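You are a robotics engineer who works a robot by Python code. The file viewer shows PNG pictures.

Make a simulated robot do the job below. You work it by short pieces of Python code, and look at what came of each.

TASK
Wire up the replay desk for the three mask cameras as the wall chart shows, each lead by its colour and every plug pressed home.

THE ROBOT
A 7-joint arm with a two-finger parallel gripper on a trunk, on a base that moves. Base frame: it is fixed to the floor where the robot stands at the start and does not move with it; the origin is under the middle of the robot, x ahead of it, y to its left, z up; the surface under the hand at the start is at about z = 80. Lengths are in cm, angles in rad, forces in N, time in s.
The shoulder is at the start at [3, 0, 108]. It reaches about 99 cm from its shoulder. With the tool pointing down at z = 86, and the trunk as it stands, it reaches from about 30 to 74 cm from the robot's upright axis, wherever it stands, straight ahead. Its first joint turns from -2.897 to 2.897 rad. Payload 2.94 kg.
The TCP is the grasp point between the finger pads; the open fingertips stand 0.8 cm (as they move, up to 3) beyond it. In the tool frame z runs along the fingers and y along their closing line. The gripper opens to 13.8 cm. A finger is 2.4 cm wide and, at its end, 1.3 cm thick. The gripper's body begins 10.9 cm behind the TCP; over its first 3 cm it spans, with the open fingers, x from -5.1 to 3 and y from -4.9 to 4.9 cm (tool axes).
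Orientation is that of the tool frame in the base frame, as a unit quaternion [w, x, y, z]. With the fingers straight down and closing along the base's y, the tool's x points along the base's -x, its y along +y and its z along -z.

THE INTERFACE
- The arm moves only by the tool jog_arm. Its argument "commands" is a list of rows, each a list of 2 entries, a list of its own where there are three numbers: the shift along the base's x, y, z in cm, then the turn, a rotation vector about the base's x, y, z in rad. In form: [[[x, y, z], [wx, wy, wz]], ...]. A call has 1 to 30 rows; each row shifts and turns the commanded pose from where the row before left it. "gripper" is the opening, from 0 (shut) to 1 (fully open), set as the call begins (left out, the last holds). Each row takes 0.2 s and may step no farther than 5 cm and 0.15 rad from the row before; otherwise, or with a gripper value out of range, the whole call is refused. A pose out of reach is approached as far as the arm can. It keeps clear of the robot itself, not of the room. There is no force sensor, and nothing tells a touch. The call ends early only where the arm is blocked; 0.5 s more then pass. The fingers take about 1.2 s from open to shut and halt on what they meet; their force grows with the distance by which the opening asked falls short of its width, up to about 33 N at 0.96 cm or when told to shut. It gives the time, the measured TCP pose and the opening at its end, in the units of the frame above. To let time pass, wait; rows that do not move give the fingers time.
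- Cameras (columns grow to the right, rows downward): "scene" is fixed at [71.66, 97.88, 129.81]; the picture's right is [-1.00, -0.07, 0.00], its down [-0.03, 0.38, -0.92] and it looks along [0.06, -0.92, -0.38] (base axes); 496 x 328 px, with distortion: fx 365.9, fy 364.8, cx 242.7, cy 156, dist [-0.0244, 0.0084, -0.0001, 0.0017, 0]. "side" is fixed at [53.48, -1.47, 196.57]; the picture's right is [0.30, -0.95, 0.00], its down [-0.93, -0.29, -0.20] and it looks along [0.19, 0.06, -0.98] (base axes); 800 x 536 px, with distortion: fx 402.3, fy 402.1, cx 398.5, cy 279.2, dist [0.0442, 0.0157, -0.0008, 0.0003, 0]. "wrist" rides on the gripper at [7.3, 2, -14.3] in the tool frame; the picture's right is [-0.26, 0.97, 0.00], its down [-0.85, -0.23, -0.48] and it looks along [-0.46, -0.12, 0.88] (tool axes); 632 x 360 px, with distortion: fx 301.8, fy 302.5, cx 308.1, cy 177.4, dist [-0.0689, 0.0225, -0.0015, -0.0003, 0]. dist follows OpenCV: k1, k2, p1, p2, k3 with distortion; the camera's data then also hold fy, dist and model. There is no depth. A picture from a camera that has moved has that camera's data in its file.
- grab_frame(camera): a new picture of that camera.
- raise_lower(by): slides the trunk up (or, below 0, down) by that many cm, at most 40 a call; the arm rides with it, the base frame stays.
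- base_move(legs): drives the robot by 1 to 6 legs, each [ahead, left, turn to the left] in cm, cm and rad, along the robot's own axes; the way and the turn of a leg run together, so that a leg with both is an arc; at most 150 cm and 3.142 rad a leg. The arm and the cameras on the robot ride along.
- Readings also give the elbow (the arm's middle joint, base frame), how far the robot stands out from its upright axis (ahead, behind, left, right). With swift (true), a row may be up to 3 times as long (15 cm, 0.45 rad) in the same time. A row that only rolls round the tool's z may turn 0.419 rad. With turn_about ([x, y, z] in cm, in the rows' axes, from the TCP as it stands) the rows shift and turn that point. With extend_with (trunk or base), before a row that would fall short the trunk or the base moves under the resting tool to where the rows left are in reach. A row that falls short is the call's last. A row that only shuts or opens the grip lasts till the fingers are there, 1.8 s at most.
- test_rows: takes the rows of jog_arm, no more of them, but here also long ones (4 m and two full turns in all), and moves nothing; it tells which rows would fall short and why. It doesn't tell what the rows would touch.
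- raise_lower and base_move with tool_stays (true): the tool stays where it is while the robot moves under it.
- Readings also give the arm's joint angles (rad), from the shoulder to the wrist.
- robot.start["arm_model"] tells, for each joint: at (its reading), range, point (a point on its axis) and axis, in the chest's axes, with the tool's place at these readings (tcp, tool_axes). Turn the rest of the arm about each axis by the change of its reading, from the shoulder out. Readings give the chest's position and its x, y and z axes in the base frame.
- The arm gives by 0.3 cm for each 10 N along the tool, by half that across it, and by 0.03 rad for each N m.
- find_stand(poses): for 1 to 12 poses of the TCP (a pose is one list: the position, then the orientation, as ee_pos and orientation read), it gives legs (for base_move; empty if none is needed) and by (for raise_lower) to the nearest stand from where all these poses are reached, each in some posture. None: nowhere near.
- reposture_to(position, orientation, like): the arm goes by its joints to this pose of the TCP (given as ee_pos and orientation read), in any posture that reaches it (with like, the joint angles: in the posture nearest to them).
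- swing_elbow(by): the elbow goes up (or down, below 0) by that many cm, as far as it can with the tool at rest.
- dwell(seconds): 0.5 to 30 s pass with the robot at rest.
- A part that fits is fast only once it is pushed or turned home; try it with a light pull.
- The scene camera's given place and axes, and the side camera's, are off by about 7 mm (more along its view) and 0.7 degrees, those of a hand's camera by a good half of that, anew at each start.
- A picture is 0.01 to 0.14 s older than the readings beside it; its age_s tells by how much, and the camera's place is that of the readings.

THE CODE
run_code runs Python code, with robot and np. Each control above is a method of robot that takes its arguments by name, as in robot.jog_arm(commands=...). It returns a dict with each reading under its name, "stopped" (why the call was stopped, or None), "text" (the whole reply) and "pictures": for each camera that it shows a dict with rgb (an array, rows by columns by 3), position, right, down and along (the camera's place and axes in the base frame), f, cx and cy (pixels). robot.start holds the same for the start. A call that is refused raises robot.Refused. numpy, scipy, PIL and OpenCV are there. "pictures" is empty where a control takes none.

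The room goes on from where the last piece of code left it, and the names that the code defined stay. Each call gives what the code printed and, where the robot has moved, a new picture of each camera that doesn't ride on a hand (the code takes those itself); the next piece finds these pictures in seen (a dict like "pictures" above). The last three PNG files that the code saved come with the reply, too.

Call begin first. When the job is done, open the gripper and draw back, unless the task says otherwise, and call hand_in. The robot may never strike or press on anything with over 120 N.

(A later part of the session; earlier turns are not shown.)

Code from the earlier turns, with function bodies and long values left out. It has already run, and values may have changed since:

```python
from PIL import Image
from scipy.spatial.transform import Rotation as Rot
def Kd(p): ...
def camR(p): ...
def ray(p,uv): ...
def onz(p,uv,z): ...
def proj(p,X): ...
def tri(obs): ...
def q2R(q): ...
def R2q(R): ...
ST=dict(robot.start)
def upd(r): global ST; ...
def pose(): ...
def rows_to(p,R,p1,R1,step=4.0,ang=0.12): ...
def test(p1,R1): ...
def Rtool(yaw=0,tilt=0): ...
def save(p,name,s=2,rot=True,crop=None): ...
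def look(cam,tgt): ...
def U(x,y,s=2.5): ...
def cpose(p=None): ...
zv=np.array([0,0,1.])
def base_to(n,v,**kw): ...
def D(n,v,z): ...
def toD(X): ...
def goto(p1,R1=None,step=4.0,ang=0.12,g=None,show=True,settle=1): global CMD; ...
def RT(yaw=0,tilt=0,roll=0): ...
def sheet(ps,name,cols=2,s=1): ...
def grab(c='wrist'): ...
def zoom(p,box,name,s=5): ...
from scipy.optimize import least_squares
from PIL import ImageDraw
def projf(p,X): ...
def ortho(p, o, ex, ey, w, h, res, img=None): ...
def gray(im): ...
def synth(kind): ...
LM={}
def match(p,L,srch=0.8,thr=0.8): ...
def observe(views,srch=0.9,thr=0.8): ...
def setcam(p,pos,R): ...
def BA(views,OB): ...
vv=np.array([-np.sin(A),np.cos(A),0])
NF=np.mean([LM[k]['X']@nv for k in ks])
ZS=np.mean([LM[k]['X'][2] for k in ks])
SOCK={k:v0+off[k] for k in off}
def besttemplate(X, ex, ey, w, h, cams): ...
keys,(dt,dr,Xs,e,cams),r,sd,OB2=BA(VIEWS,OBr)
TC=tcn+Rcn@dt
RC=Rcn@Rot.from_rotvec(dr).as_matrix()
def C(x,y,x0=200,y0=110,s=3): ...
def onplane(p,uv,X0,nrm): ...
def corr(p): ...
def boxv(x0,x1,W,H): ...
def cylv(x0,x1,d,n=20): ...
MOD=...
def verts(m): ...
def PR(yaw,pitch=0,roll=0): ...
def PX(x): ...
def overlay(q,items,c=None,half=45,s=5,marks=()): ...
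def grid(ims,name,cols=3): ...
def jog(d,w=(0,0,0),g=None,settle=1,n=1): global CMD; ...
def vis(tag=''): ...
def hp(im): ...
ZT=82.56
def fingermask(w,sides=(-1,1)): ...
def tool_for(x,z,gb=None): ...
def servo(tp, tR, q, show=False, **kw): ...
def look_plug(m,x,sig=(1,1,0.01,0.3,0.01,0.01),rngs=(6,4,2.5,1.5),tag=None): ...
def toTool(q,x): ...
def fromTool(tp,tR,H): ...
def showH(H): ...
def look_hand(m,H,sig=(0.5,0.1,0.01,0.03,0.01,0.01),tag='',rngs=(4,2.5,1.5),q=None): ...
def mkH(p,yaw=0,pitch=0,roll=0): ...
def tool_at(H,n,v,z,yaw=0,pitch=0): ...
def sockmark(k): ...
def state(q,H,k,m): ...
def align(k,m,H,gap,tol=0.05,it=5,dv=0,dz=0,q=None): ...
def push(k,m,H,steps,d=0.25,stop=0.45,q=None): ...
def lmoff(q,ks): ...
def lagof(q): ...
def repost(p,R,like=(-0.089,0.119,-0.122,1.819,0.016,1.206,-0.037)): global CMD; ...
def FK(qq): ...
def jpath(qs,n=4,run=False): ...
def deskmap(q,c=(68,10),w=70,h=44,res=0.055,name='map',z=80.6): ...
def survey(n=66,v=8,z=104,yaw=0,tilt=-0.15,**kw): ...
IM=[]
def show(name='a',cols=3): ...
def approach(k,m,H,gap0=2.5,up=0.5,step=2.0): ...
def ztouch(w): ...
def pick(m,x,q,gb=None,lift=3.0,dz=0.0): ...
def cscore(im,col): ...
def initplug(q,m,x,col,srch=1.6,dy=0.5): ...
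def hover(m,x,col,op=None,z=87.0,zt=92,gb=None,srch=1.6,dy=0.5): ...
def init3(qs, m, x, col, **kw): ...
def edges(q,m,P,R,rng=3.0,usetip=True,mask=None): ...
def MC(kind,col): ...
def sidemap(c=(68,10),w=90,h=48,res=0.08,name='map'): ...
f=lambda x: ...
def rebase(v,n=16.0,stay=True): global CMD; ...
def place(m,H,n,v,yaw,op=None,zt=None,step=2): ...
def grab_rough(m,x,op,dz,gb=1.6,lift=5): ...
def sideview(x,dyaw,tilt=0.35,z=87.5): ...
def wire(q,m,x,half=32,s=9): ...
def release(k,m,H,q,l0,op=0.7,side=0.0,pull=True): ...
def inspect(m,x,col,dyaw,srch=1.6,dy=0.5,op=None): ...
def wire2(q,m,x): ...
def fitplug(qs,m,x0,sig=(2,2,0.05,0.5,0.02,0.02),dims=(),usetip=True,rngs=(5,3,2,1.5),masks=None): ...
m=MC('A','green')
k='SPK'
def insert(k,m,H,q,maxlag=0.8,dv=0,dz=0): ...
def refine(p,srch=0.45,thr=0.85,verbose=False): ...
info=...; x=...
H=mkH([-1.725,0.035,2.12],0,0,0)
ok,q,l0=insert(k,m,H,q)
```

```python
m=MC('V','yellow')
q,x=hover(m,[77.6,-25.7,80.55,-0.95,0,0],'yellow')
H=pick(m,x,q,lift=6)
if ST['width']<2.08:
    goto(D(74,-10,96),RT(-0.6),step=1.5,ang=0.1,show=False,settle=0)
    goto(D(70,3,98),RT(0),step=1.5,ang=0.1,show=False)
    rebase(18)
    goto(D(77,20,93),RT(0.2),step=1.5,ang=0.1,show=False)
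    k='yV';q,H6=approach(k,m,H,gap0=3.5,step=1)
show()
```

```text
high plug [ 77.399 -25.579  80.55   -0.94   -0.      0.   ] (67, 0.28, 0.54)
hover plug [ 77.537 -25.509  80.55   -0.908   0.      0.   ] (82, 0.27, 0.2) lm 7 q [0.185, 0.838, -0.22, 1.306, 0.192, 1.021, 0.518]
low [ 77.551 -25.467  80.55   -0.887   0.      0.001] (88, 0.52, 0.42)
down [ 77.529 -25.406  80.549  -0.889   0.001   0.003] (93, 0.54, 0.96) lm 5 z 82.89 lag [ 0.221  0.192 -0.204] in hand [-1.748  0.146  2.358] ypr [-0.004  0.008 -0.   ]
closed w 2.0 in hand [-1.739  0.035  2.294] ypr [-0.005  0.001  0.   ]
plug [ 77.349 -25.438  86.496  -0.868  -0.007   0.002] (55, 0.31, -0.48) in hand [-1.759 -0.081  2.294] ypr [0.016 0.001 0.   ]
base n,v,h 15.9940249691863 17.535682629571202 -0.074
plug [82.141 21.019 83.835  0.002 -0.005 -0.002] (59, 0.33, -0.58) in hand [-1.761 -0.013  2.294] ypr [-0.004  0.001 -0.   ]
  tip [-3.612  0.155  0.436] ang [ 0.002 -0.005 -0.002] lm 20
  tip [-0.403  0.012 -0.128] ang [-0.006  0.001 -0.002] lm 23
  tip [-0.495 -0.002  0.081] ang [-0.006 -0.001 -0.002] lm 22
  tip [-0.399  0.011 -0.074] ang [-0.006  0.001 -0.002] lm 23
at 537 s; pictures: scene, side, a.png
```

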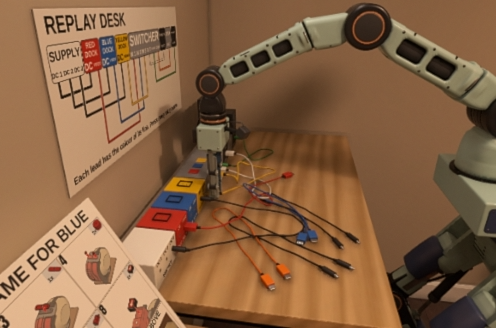

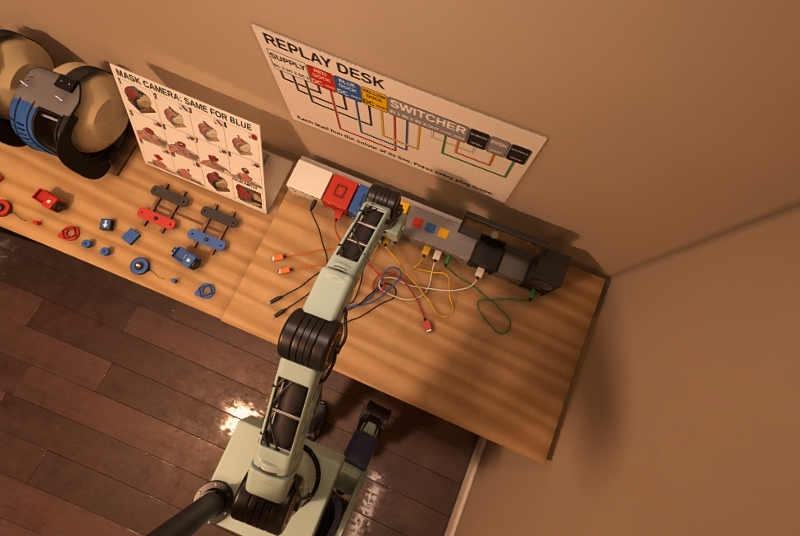

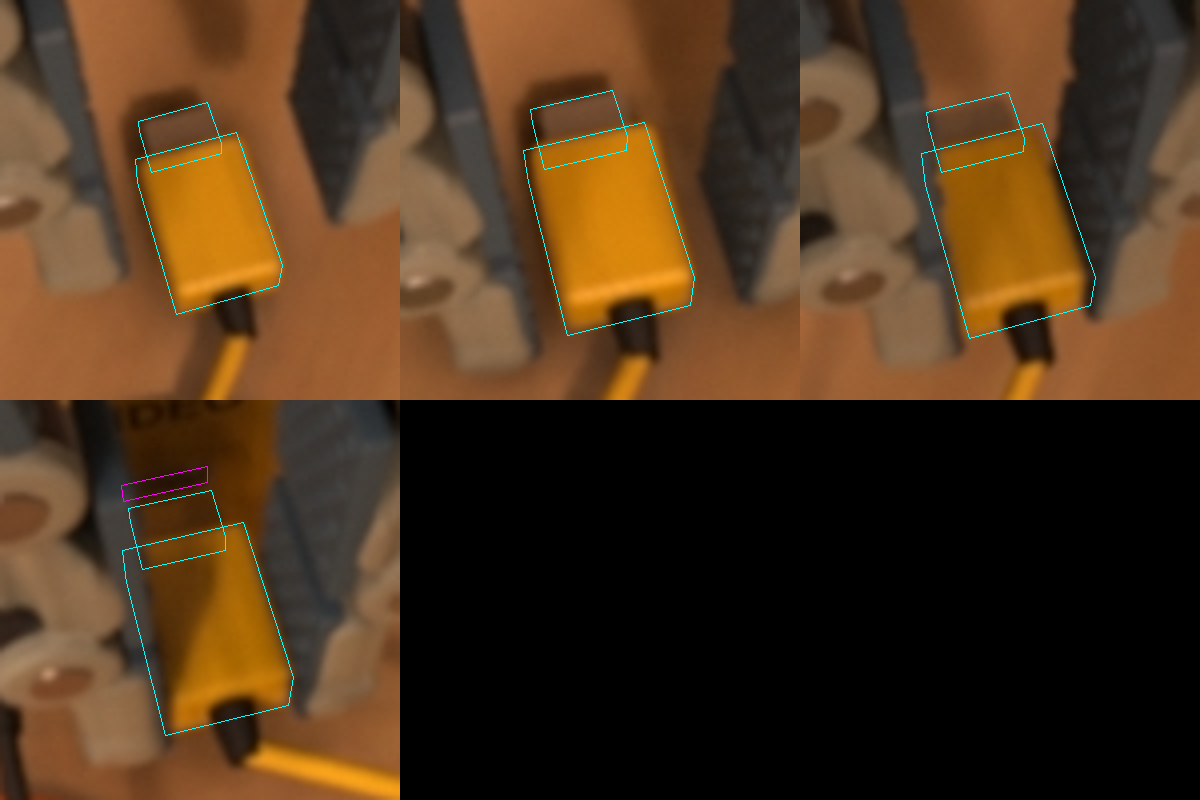

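```python
ok,q,l0=insert(k,m,H,q)
if ok:
    xs=release(k,m,H,q,l0,op=0.6,side=-0.05)
    show()
    jog((-4,0,5),n=2)
    qs=survey(62,24,102,c=(66,22),w=56,h=40,res=0.045)
else: show()
```

```text
(-0.15 0.05 0.06|-0.00) (-0.03 -0.04 0.05|0.03) (0.07 -0.02 -0.04|0.08) (0.19 0.00 -0.04|0.20) (0.34 0.01 -0.04|0.29) (0.44 0.00 -0.05|0.43) (0.76 0.01 -0.05|0.36) (0.87 0.01 -0.06|0.40) (0.91 0.01 -0.06|0.50) (0.91 0.01 -0.06|0.64) lm 20 ok True
pull: depth 0.915 -> 0.914 lag -0.18
seated yV [ 0.042 -0.176 -0.    -0.046  0.    -0.   ] (44, 0.28, -0.56)
at 550 s; pictures: scene, side, a.png, map.png
```

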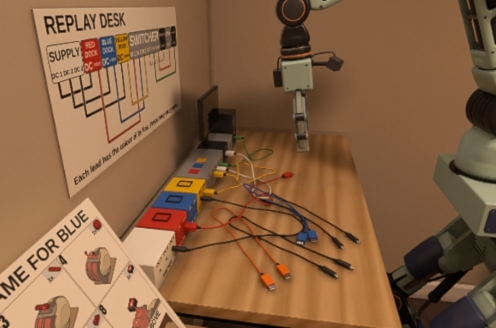

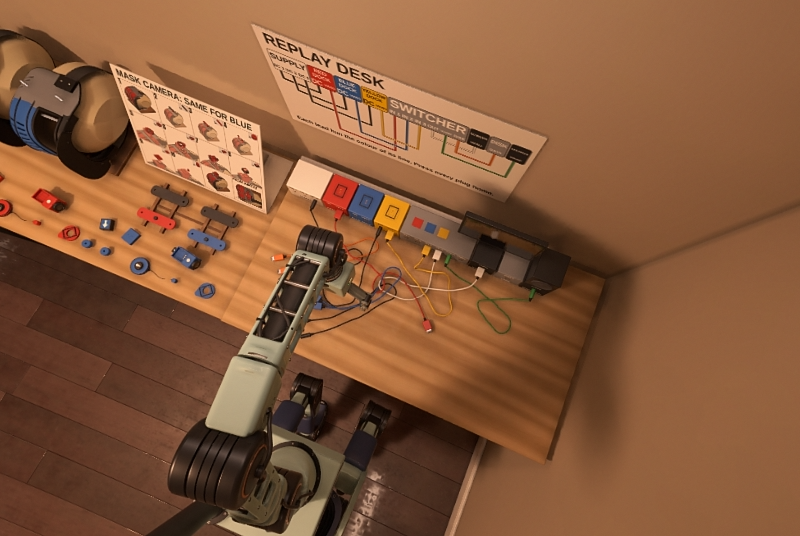

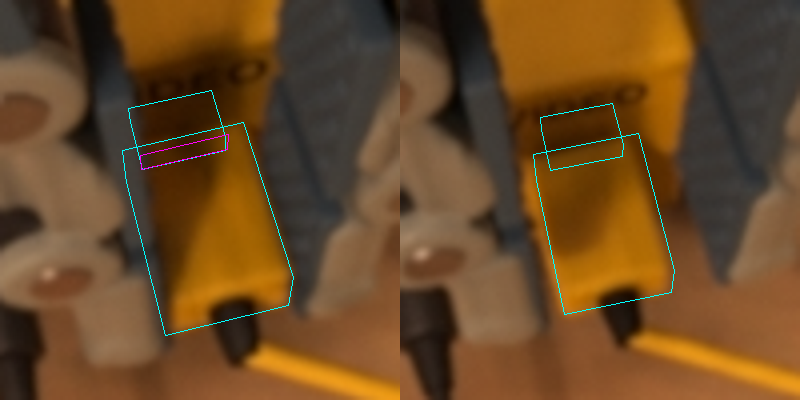

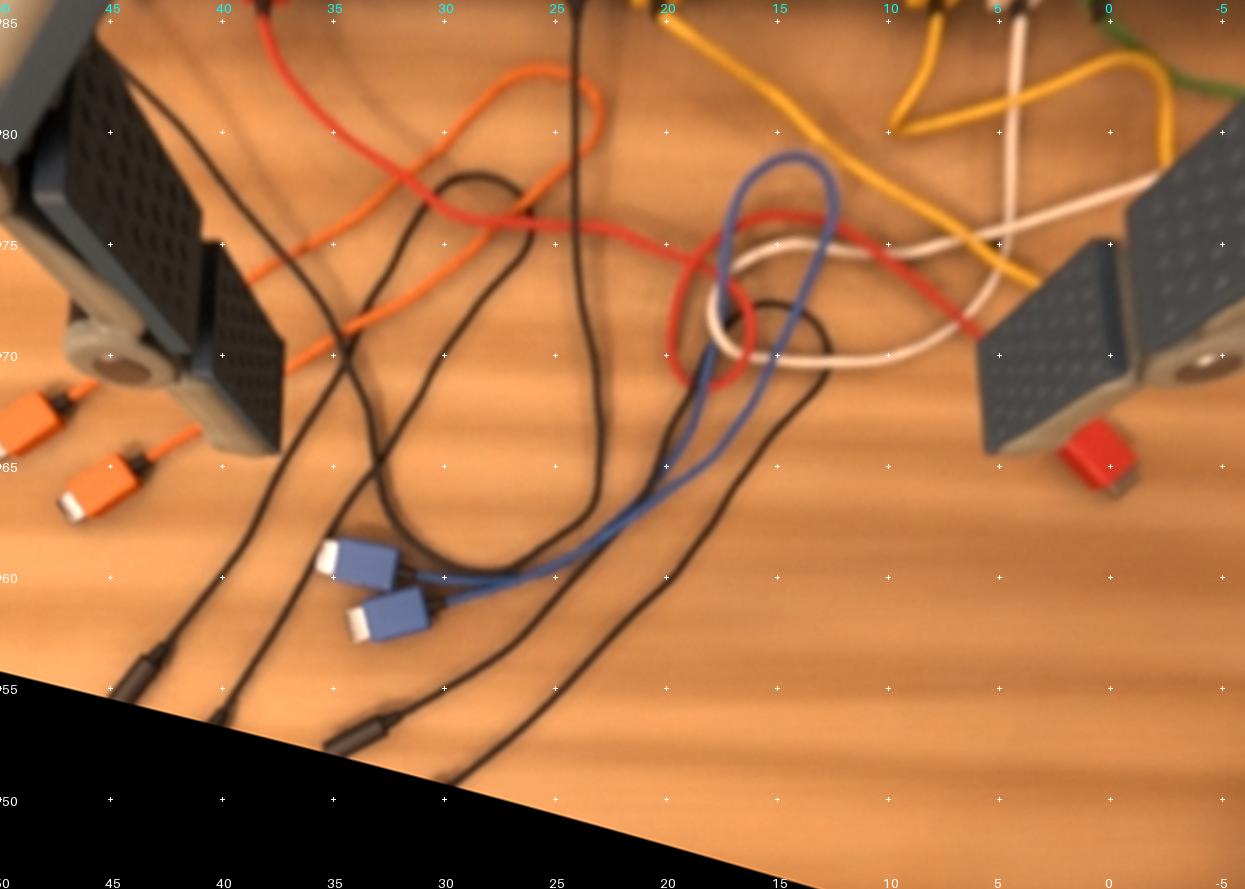

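```python
m=MC('V','blue')
goto(D(59,31,89),RT(1.75),g=1,show=False,settle=2);q=vis('')
xb1=initplug(q,m,[57.9,33.5,80.55,1.85,0,0],'blue',srch=0.7,dy=0.2);xb2=initplug(q,m,[60.9,34.9,80.55,1.4,0,0],'blue',srch=0.7,dy=0.2)
sg=(1,1,0.003,0.3,0.002,0.002)
xb1,_,i1=fitplug([q],m,xb1,sig=sg,rngs=(3,2,1.5));xb2,_,i2=fitplug([q],m,xb2,sig=sg,rngs=(3,2,1.5));print(xb1,i1,xb2,i2)
a=deskmap(q,c=(58,31),w=20,h=16,res=0.028,name=None,z=80.6)
grid([a,overlay(q,[(m,xb1),(m,xb2)],half=70,s=4)],'a')
```

```text
cmd [59. 31. 89.] vis-cmd [-0.194  0.308 -0.114] ee-vis [ 0.38 -0.09 -0.03] rot [ 1.5 -6.5  4.3] lm 8 w 13.76
[57.912 33.434 80.55   1.84  -0.     0.   ] (64, 0.16, 0.34) [60.782 34.823 80.55   1.374 -0.    -0.   ] (63, 0.14, 0.09)
at 553 s; pictures: scene, side, a.png
```

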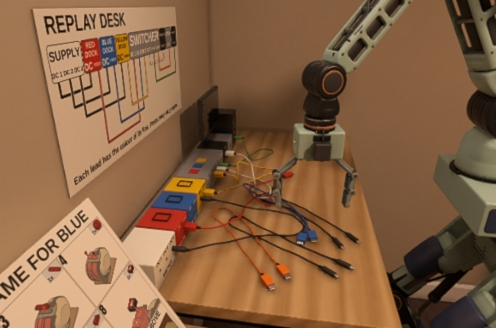

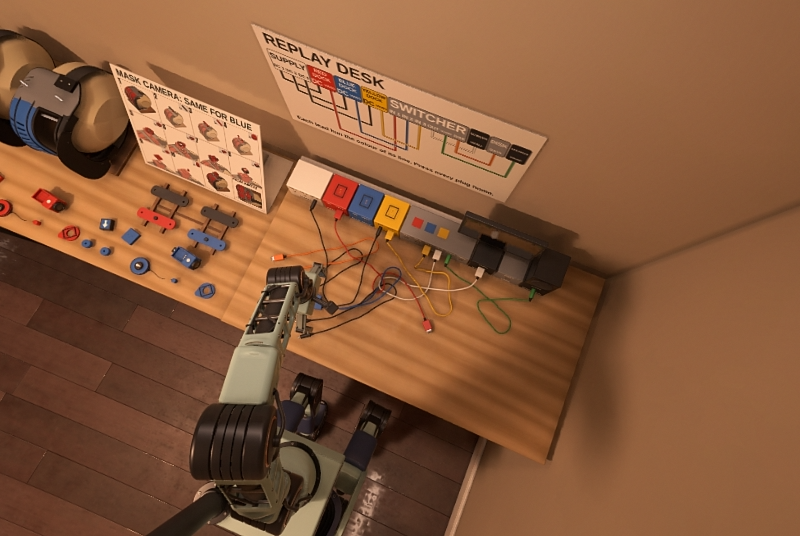

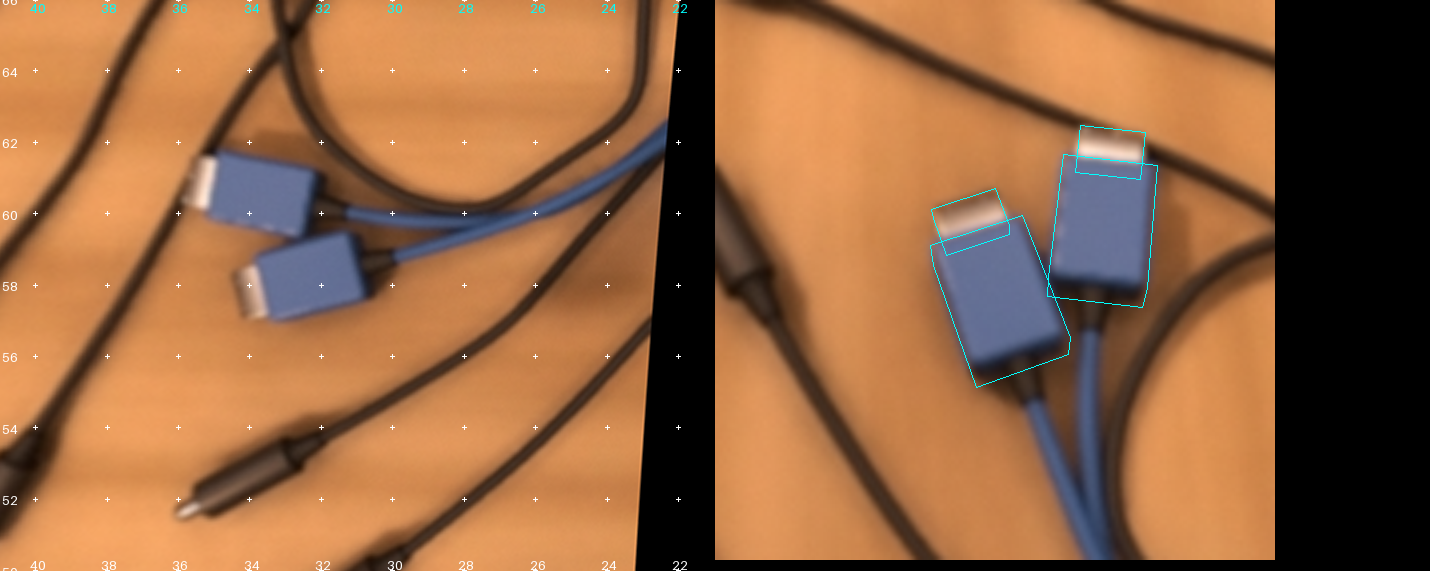

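```python
def slide(c,yaw,d,top,dyaw=0.0,press=0.16):
    zc=ZT+top
    t=D(c[0],c[1],0)+0.2*PR(yaw)[:,0]
    goto(np.r_[t[:2],zc+2.0],RT(yaw),g=0,show=False,settle=6);q=vis(None)
    servo(np.r_[t[:2],zc+0.25],RT(yaw),q,step=0.8,settle=2);q=vis('above')
    jog((0,0,zc-press-q['tp'][2]),settle=2);q=vis('touch')
    jog((d[0],d[1],0),w=(0,0,dyaw),n=5,settle=2);q=vis('slid')
    jog((0,0,6),n=3)
slide((57.75,32.1),1.84,(-1.7,1.5),1.1,0.18)
goto(D(57,32,89),RT(2.0),g=1,show=False,settle=6);q=vis('')
deskmap(q,c=(58,32),w=20,h=16,res=0.028,name='a',z=80.6);
```

```text
above cmd [57.847 31.917 83.926] vis-cmd [-0.056  0.436 -0.112] ee-vis [ 0.2  -0.04  0.08] rot [ 2.4 -4.4  1.6] lm 0 w 0.0
touch cmd [57.847 31.917 83.612] vis-cmd [-0.035  0.331  0.206] ee-vis [ 0.14 -0.15  0.06] rot [ 3.1 -7.3  0.5] lm 0 w 0.0
slid cmd [56.147 33.417 83.612] vis-cmd [0.099 0.103 0.104] ee-vis [ 0.11 -0.08  0.12] rot [ 2.3 -6.  -1.3] lm 0 w 0.0
 cmd [57. 32. 89.] vis-cmd [-0.16   0.276 -0.229] ee-vis [ 0.21 -0.12  0.1 ] rot [ 6.5 -0.8  2.4] lm 0 w 13.77
at 561 s; pictures: scene, side, a.png
```

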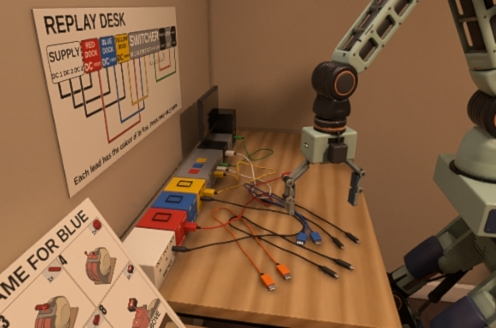

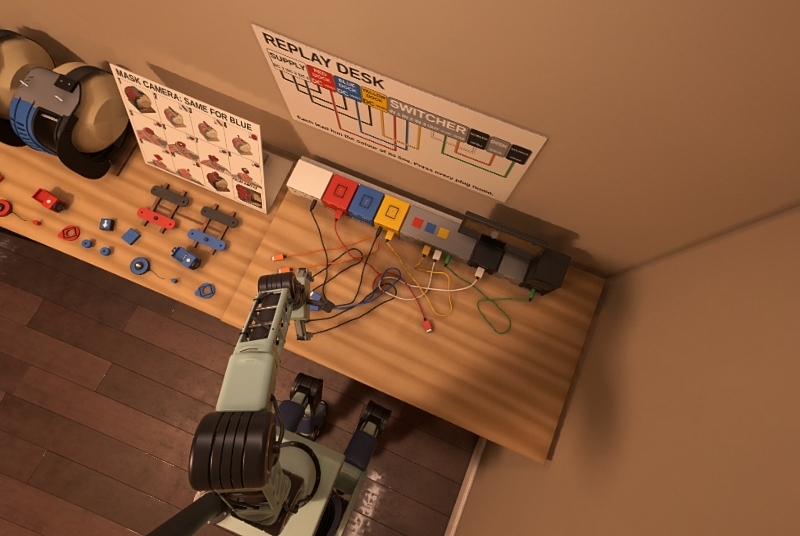

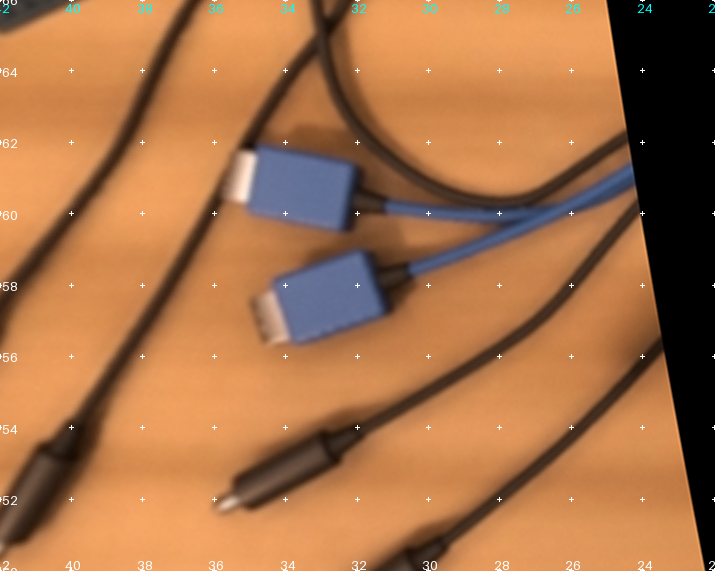

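```python
slide((57.45,32.7),1.95,(-1.15,0.9),1.1,0.1,press=0.36)
goto(D(57,32,89),RT(2.0),g=1,show=False,settle=6);q=vis('')
deskmap(q,c=(58,32),w=20,h=16,res=0.028,name='a',z=80.6);
```

```text
above cmd [57.636 32.596 84.02 ] vis-cmd [ 0.     0.146 -0.072] ee-vis [ 0.18 -0.01  0.07] rot [ 4.9 -4.8  2.1] lm 0 w 0.0
touch cmd [57.636 32.596 83.372] vis-cmd [-0.028  0.219  0.329] ee-vis [ 0.17 -0.09  0.11] rot [ 5.  -6.9 -0.1] lm 0 w 0.0
slid cmd [56.486 33.496 83.372] vis-cmd [0.218 0.031 0.289] ee-vis [ 0.21 -0.07  0.15] rot [  6.  -14.3  -2.5] lm 0 w 0.0
 cmd [57. 32. 89.] vis-cmd [-0.058  0.038 -0.391] ee-vis [ 0.15 -0.13  0.06] rot [ 4.7 -0.1  0.5] lm 0 w 13.77
at 568 s; pictures: scene, side, a.png
```

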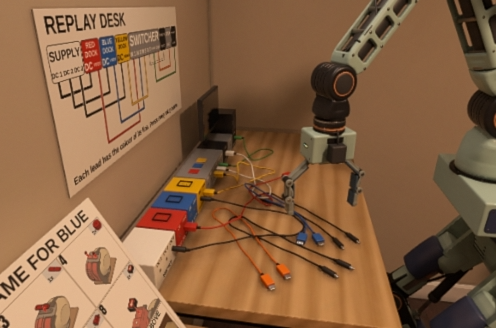

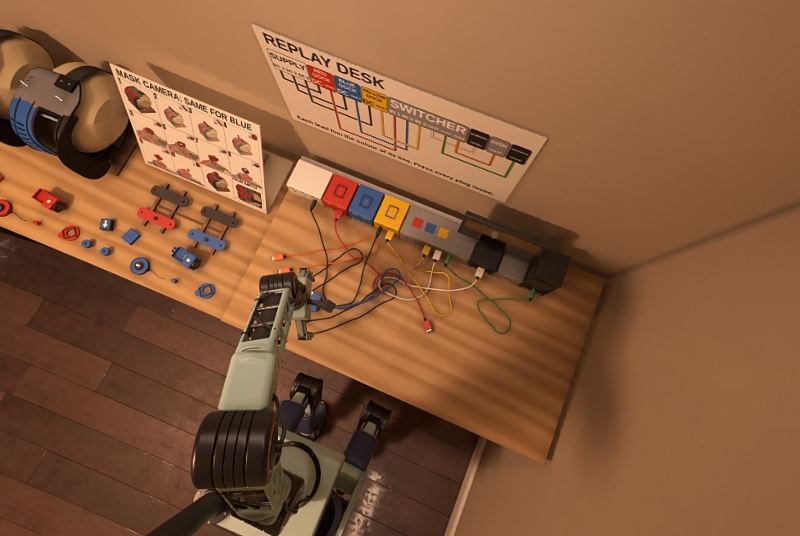

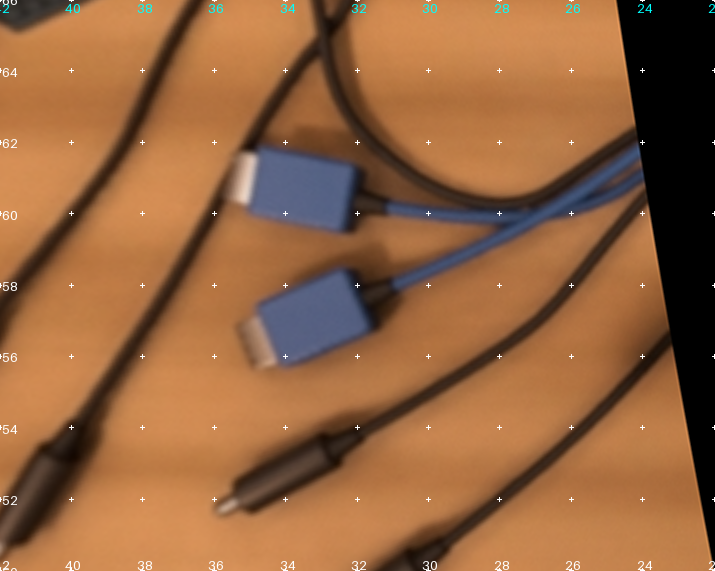

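```python
slide((57.0,33.05),1.98,(-1.35,0.3),1.1,0.0,press=0.36)
goto(D(57,32,89),RT(2.0),g=1,show=False,settle=6);q=vis('')
a=deskmap(q,c=(57,33),w=14,h=12,res=0.028,name=None,z=80.6)
x=initplug(q,m,[55.8,34.4,80.55,2.0,0,0],'blue',srch=1.0,dy=0.3);x,_,i1=fitplug([q],m,x,sig=sg,rngs=(3,2,1.5));print(x,i1)
def footprint(x,gb,op,c,res,a):
    im=Image.fromarray(a);d=ImageDraw.Draw(im);R=PR(x[3]);P=D(*x[:3])
    for s in(-1,1):
        pts=[toD(P+R[:,0]*(-(gb+0.2)+u)+R[:,1]*s*(op/2+w)) for u,w in[(-1.2,0),(1.2,0),(1.2,1.3),(-1.2,1.3),(-1.2,0)]]
        d.line([(im.width//2+(c[1]-p[1])/res,im.height//2+(c[0]-p[0])/res) for p in pts],fill=(255,0,255))
    return np.array(im)
grid([footprint(x,1.7,2.6,(57,33),0.028,a)],'a')
```

```text
above cmd [56.907 33.108 84.226] vis-cmd [-0.106  0.226 -0.081] ee-vis [ 0.11 -0.06  0.05] rot [ 3.4 -3.4  0.9] lm 0 w 0.02
touch cmd [56.907 33.108 83.381] vis-cmd [-0.001  0.213  0.382] ee-vis [ 0.17 -0.05  0.11] rot [ 4.9 -5.1  0.9] lm 0 w 0.02
slid cmd [55.557 33.408 83.381] vis-cmd [0.287 0.236 0.404] ee-vis [ 0.14 -0.06  0.07] rot [  4.4 -11.9  -0.6] lm 0 w 0.02
 cmd [57. 32. 89.] vis-cmd [-0.084  0.122 -0.158] ee-vis [ 0.1  -0.09  0.08] rot [ 2.5 -6.6 -1.1] lm 0 w 13.77
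[55.89  34.557 80.55   2.023 -0.     0.   ] (65, 0.11, -0.04)
at 575 s; pictures: scene, side, a.png
```

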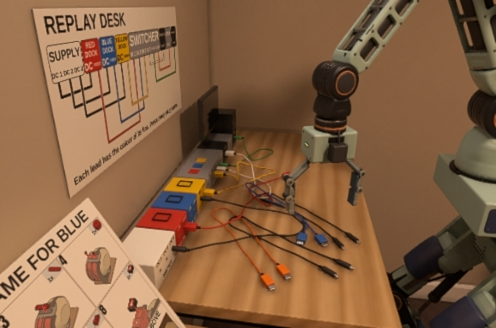

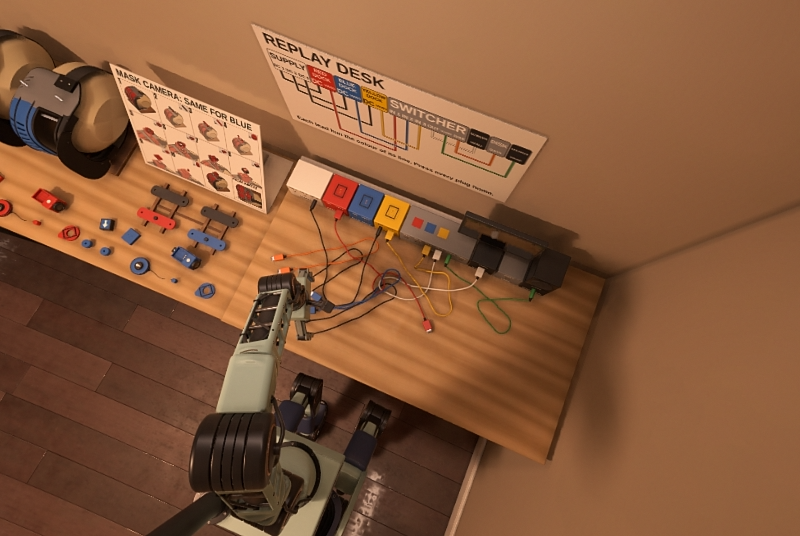

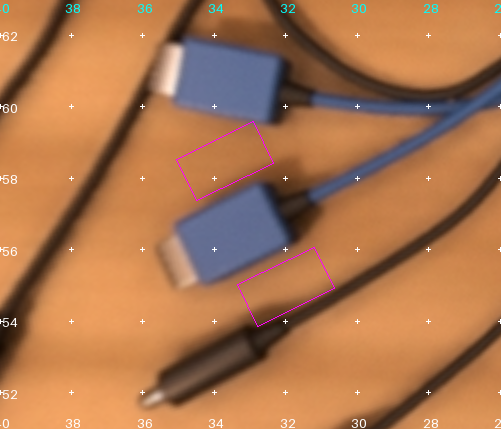

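```python
q,x=hover(m,x,'blue',op=2.5,srch=0.4,dy=0.1,zt=89,gb=1.65)
H=pick(m,x,q,gb=1.65,lift=6,dz=0.05)
if ST['width']<2.08:
    goto(D(62,22,95),RT(1.2),step=1.5,ang=0.1,show=False,settle=0)
    goto(D(74,13,96),RT(0),step=1.5,ang=0.1,show=False)
    goto(D(80,12.7,90),RT(0),step=1.5,ang=0.1,show=False)
    q=vis(None);save(q,'w',1.5)
show()
```

```text
high plug [55.81  34.456 80.55   2.032 -0.     0.   ] (69, 0.13, 0.03)
hover plug [55.879 34.555 80.55   2.015 -0.     0.   ] (56, 0.16, -0.19) lm 0 q [-0.003, 0.412, 0.419, 2.105, -0.264, 0.674, -1.412]
low [55.953 34.631 80.55   2.019 -0.     0.001] (71, 0.23, -0.27)
down [55.926 34.513 80.55   2.041  0.001  0.001] (55, 0.14, -0.55) lm 0 z 82.91 lag [ 0.019 -0.176  0.034] in hand [-1.636  0.021  2.36 ] ypr [0.022 0.002 0.002]
closed w 2.01 in hand [-1.631  0.035  2.35 ] ypr [-0.005  0.001  0.   ]
plug [56.006 34.773 86.428  2.026 -0.002  0.001] (24, 0.1, -1.32) in hand [-1.709 -0.116  2.35 ] ypr [0.007 0.001 0.   ]
at 590 s; pictures: scene, side, w.png, a.png
```

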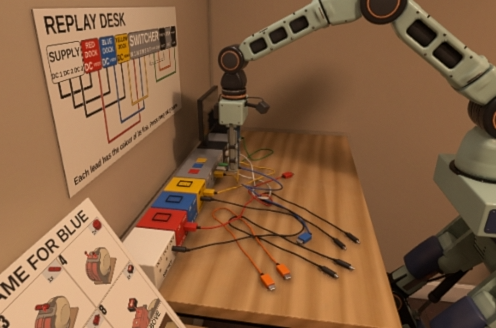

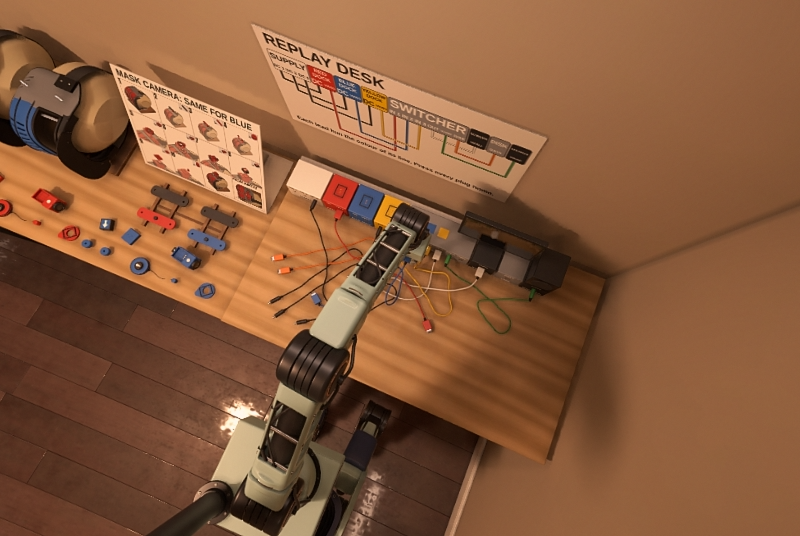

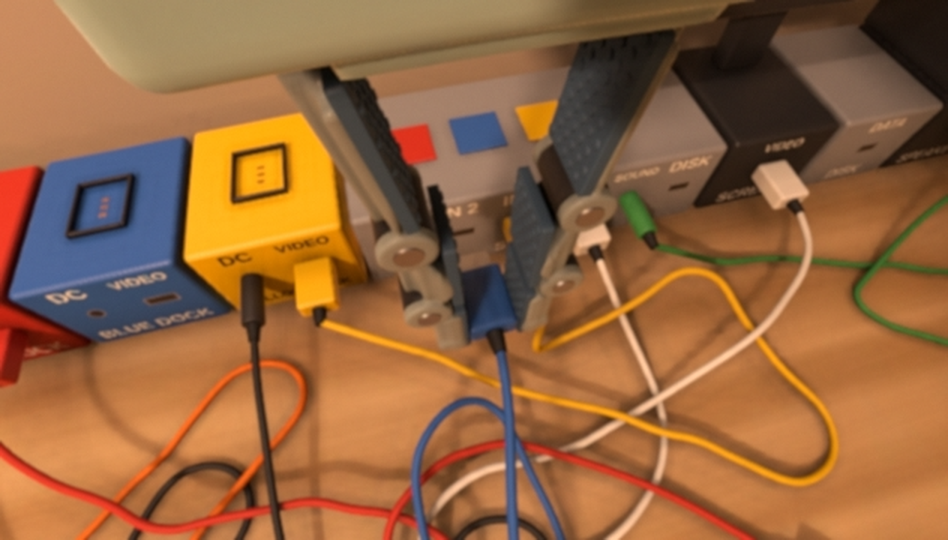

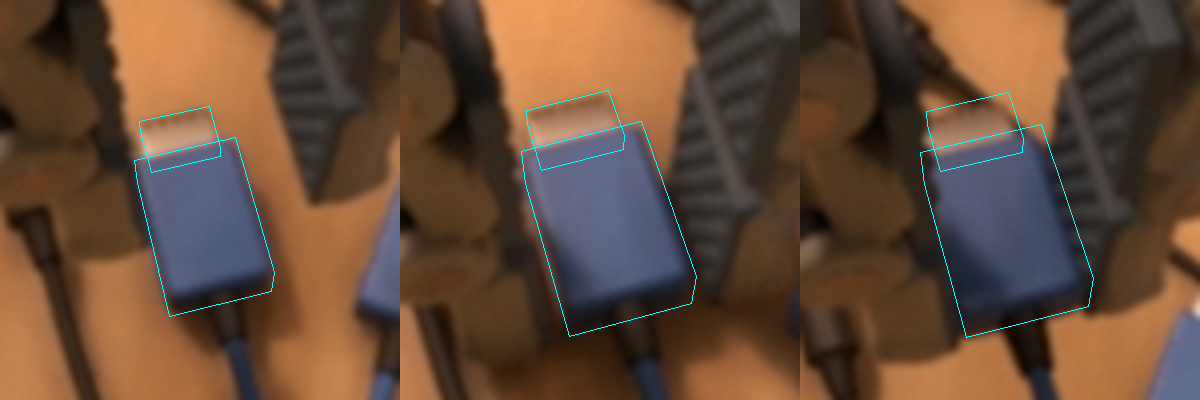

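```python
k='IN2';m=MOD['V']
H=mkH([-1.66,0.035,2.33],-0.005,0,0)
t,R=tool_at(H,NF-1.6-m['tl'],SOCK[k],ZS+3.5);goto(t,R,step=1,show=False);q=vis('')
servo(t,R,q)
t,R=tool_at(H,NF-1.6-m['tl'],SOCK[k],ZS+0.4);q=vis(None);servo(t,R,q,step=1,settle=2)
q=vis(None);_,x6,H6=look_hand(m,H,q=q,sig=(0.5,0.1,0.003,0.03,0.002,0.002))
IM.append(overlay(q,[(m,x6)],half=50,s=4))
q=align(k,m,H,0.45,q=q,tol=0.06,it=4)
ok,q,l0=insert(k,m,H,q)
if ok:
    xs=release(k,m,H,q,l0,op=0.42,side=0.08)
show()
```

```text
cmd [82.491 12.67  89.233] vis-cmd [-0.133  0.243 -0.211] ee-vis [ 0.05 -0.03  0.07] rot [-5.7 -5.1 -3.6] lm 21 w 1.98
plug [84.044 12.756 83.921 -0.029 -0.003  0.003] (57, 0.32, -0.0) in hand [-1.606  0.074  2.33 ] ypr [-0.031 -0.    -0.   ]
  tip [-1.653  0.     0.521] ang [-0.004 -0.003  0.003] lm 18
  tip [-0.472  0.042 -0.051] ang [0.005 0.004 0.002] lm 18
(-0.23 -0.01 -0.14|0.00) (-0.05 -0.01 -0.12|-0.03) (-0.05 -0.01 -0.03|-0.02) (0.12 -0.07 -0.06|-0.04) (0.22 -0.07 -0.05|0.09) (0.32 -0.04 -0.06|0.24) (0.49 -0.01 -0.06|0.32) (0.53 -0.01 -0.06|0.51) (0.84 0.00 -0.07|0.45) (0.97 0.00 -0.07|0.48) (0.97 -0.00 -0.07|0.62) lm 17 ok True
pull: depth 0.976 -> 0.977 lag -0.18
seated IN2 [ 0.005 -0.006 -0.     0.013 -0.    -0.   ] (46, 0.36, -0.0)
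at 604 s; pictures: scene, side, a.png
```

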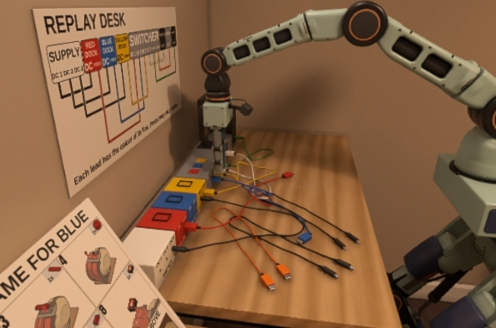

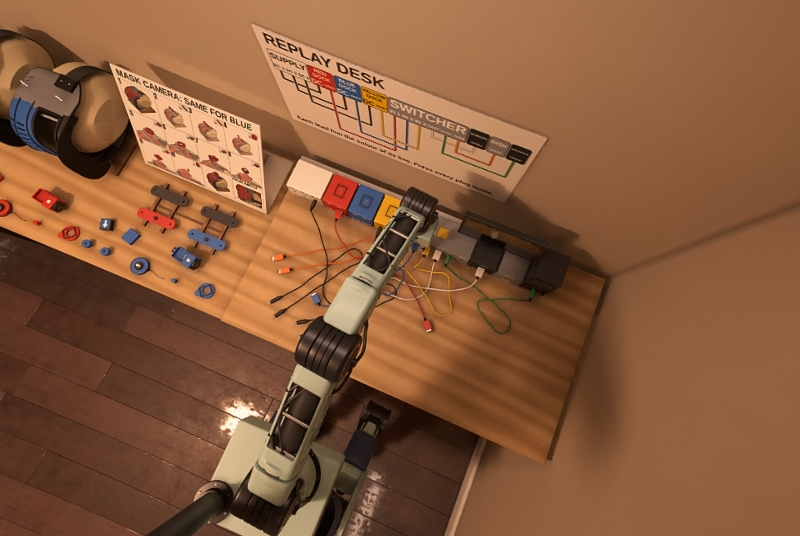

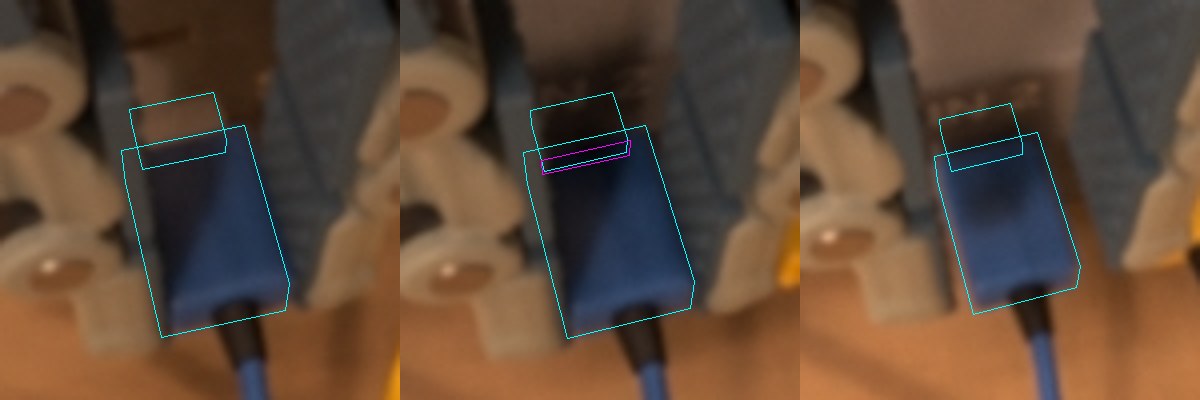

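```python
jog((-3,0,6),n=2)
qs=survey(62,18,102,c=(67,17),w=56,h=38,res=0.048)
```

```text
at 607 s; pictures: scene, side, map.png
```

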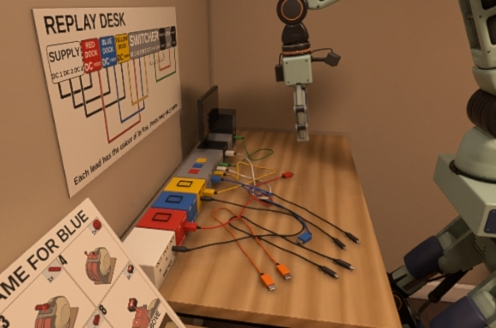

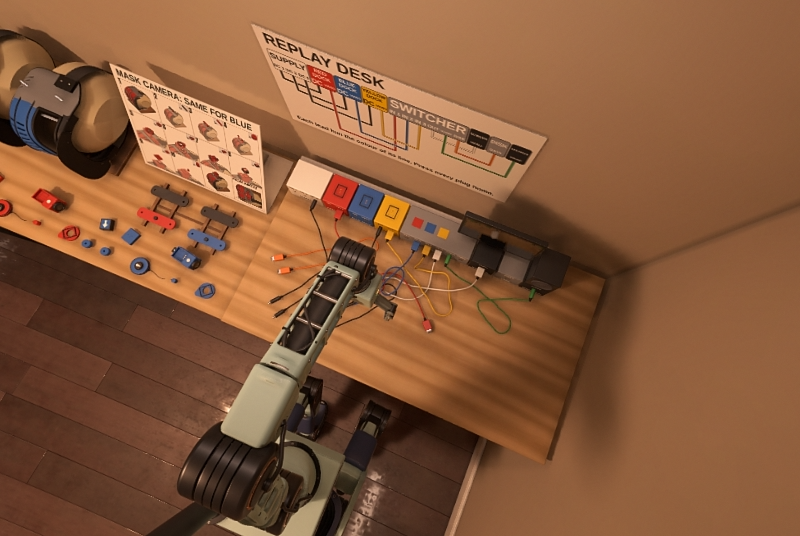

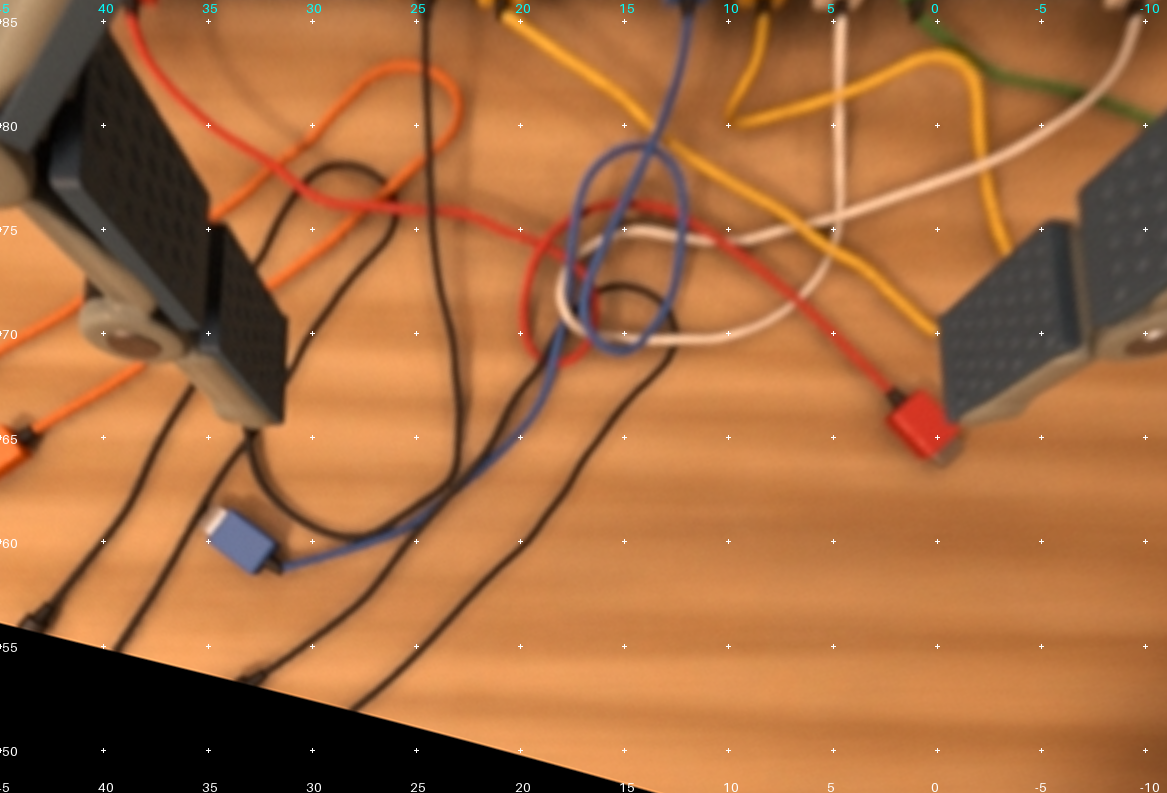

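```python
m=MC('V','red')
q,x=inspect(m,[64.4,0.1,80.55,-2.4,0,0],'red',1.1)
show()
```

```text
high plug [64.722 -0.116 80.55  -2.377 -0.     0.001] (75, 0.28, 0.31)
hover plug [64.737 -0.165 80.55  -2.385  0.     0.001] (82, 0.28, -0.18) lm 0 q [0.003, 0.623, -0.473, 1.77, 0.365, 0.834, 1.749]
  3D [64.669 -0.159 80.558 -2.394  0.011 -0.218] (155, 0.27, -0.31)
  3D [64.685 -0.232 80.432 -2.374  0.038  0.126] (159, 0.25, -0.55)
  3D [64.686 -0.23  80.436 -2.374  0.035  0.125] (160, 0.25, -0.55)
at 614 s; pictures: scene, side, a.png
```

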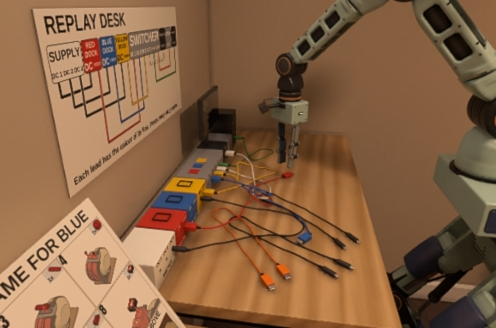

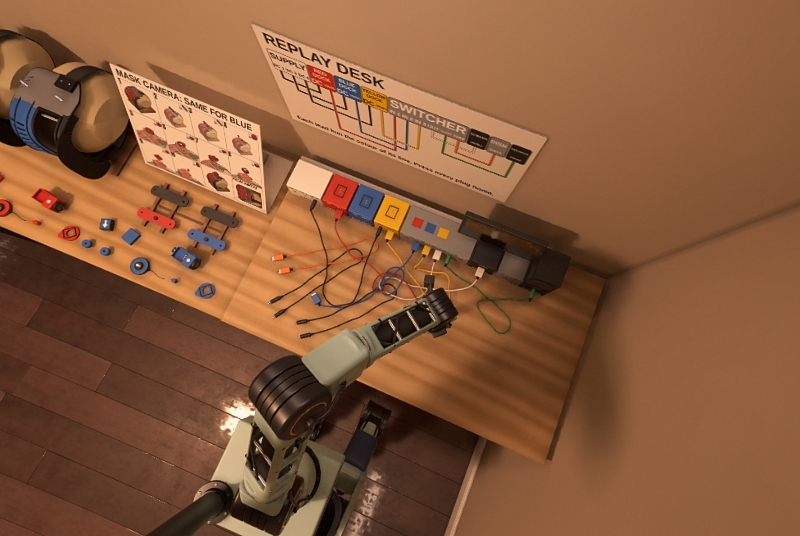

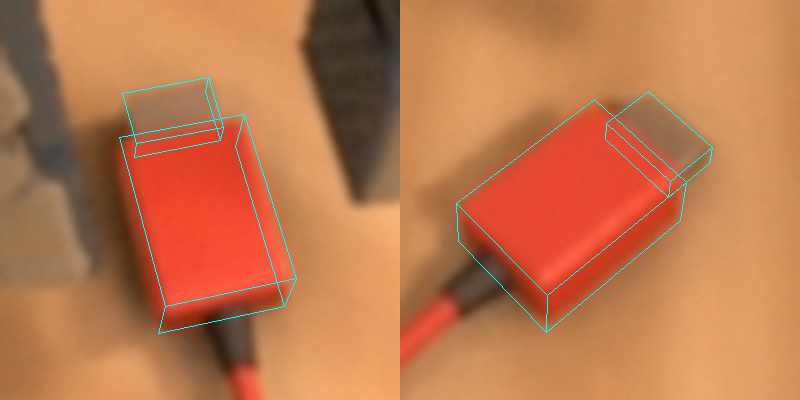

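```python
x=np.array([64.72,-0.16,80.55,-2.385,0,0])
H=pick(m,x,q,lift=6)
def approach2(k,m,H,gap=1.6):
    t,R=tool_at(H,NF-gap-m['tl'],SOCK[k],ZS+3.5);goto(t,R,step=1.2,ang=0.1,show=False);q=vis(None)
    t,R=tool_at(H,NF-gap-m['tl'],SOCK[k],ZS+0.4);servo(t,R,q,step=1,settle=2)
    q=vis(None);_,x6,H6=look_hand(m,H,q=q,sig=(0.5,0.1,0.003,0.03,0.002,0.002))
    IM.append(overlay(q,[(m,state(q,H,k,m)[0])],marks=[sockmark(k)],half=50,s=4))
    q=align(k,m,H,0.45,q=q,tol=0.06,it=4)
    return q,H6
if ST['width']<2.08:
    goto(D(70,3,93),RT(-1.3),step=1.2,ang=0.1,show=False,settle=0)
    goto(D(79,12,93),RT(0),step=1.2,ang=0.1,show=False)
    k='IN1';q,H6=approach2(k,m,H)
show()
```

```text
low [64.687 -0.1   80.55  -2.394  0.    -0.   ] (91, 0.2, -0.75)
down [64.747 -0.05  80.55  -2.373  0.002  0.001] (91, 0.4, -0.39) lm 0 z 82.88 lag [ 0.022 -0.36   0.062] in hand [-1.877  0.126  2.342] ypr [0.02  0.01  0.001]
closed w 1.99 in hand [-1.795  0.035  2.34 ] ypr [-0.005  0.002 -0.   ]
plug [64.417  0.061 86.465 -2.373 -0.001 -0.003] (51, 0.29, -0.5) in hand [-1.876 -0.011  2.34 ] ypr [0.025 0.002 0.   ]
plug [84.018 15.915 83.84  -0.013 -0.002 -0.003] (59, 0.15, -0.69) in hand [-1.897 -0.047  2.34 ] ypr [-0.022  0.002 -0.   ]
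  tip [-1.755 -0.112  0.439] ang [ 0.004 -0.002 -0.003] lm 21
  tip [-0.5    0.051 -0.042] ang [ 0.004 -0.001  0.006] lm 19
at 629 s; pictures: scene, side, a.png
```

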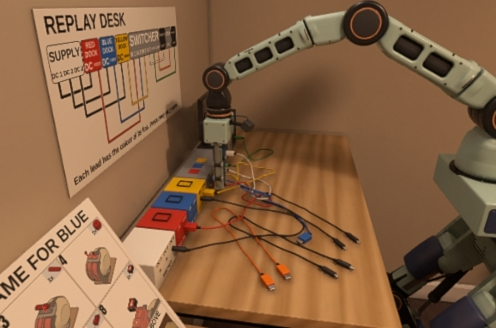

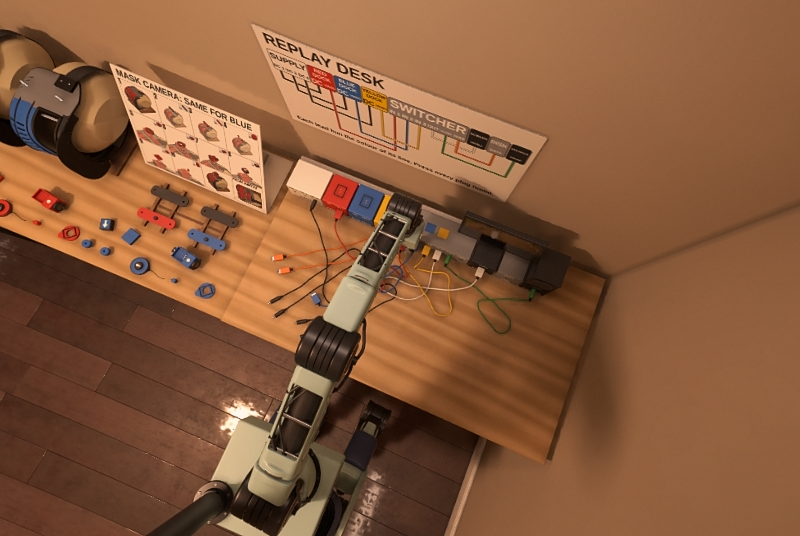

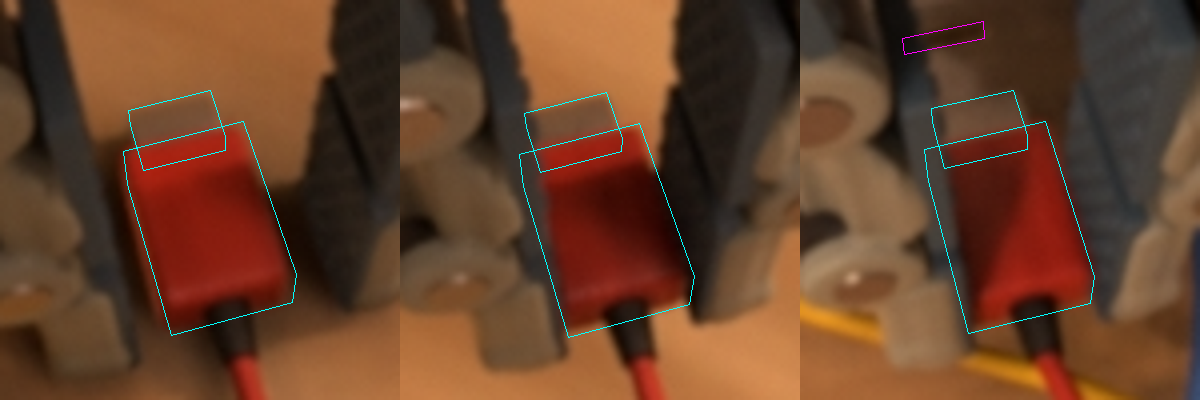

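```python
ok,q,l0=insert(k,m,H,q)
if ok:
    xs=release(k,m,H,q,l0,op=0.42,side=0.08)
    jog((-3,0,6),n=2)
    m=MC('V','blue')
    goto(D(62,30,95),RT(0.95),g=1,show=False,settle=0);goto(D(60,32,89),RT(0.95),show=False,settle=3);q=vis('')
    a=deskmap(q,c=(61,32),w=14,h=12,res=0.028,name=None,z=80.6)
    x=initplug(q,m,[60.8,34.3,80.55,0.95,0,0],'blue',srch=1.0,dy=0.3);x,_,i1=fitplug([q],m,x,sig=sg,rngs=(3,2,1.5));print(x,i1)
    IM.append(footprint(x,1.7,2.6,(61,32),0.028,a))
show()
```

```text
(-0.31 0.01 -0.07|0.05) (-0.11 0.01 -0.07|0.00) (0.07 0.03 -0.09|-0.03) (0.16 0.05 -0.08|0.12) (0.32 0.04 -0.09|0.21) (0.45 0.03 -0.09|0.32) (0.53 0.03 -0.09|0.48) (0.92 0.03 -0.10|0.34) (0.92 0.04 -0.10|0.49) lm 18 ok True
pull: depth 0.928 -> 0.929 lag -0.19
seated IN1 [ 0.077  0.039  0.    -0.002 -0.    -0.   ] (41, 0.22, 0.45)
 cmd [60. 32. 89.] vis-cmd [-0.277  0.553 -0.248] ee-vis [ 0.12 -0.13  0.05] rot [-0.4 -0.6 -3.8] lm 2 w 13.76
[60.863 34.333 80.55   0.923 -0.     0.   ] (68, 0.13, -0.03)
at 642 s; pictures: scene, side, a.png
```

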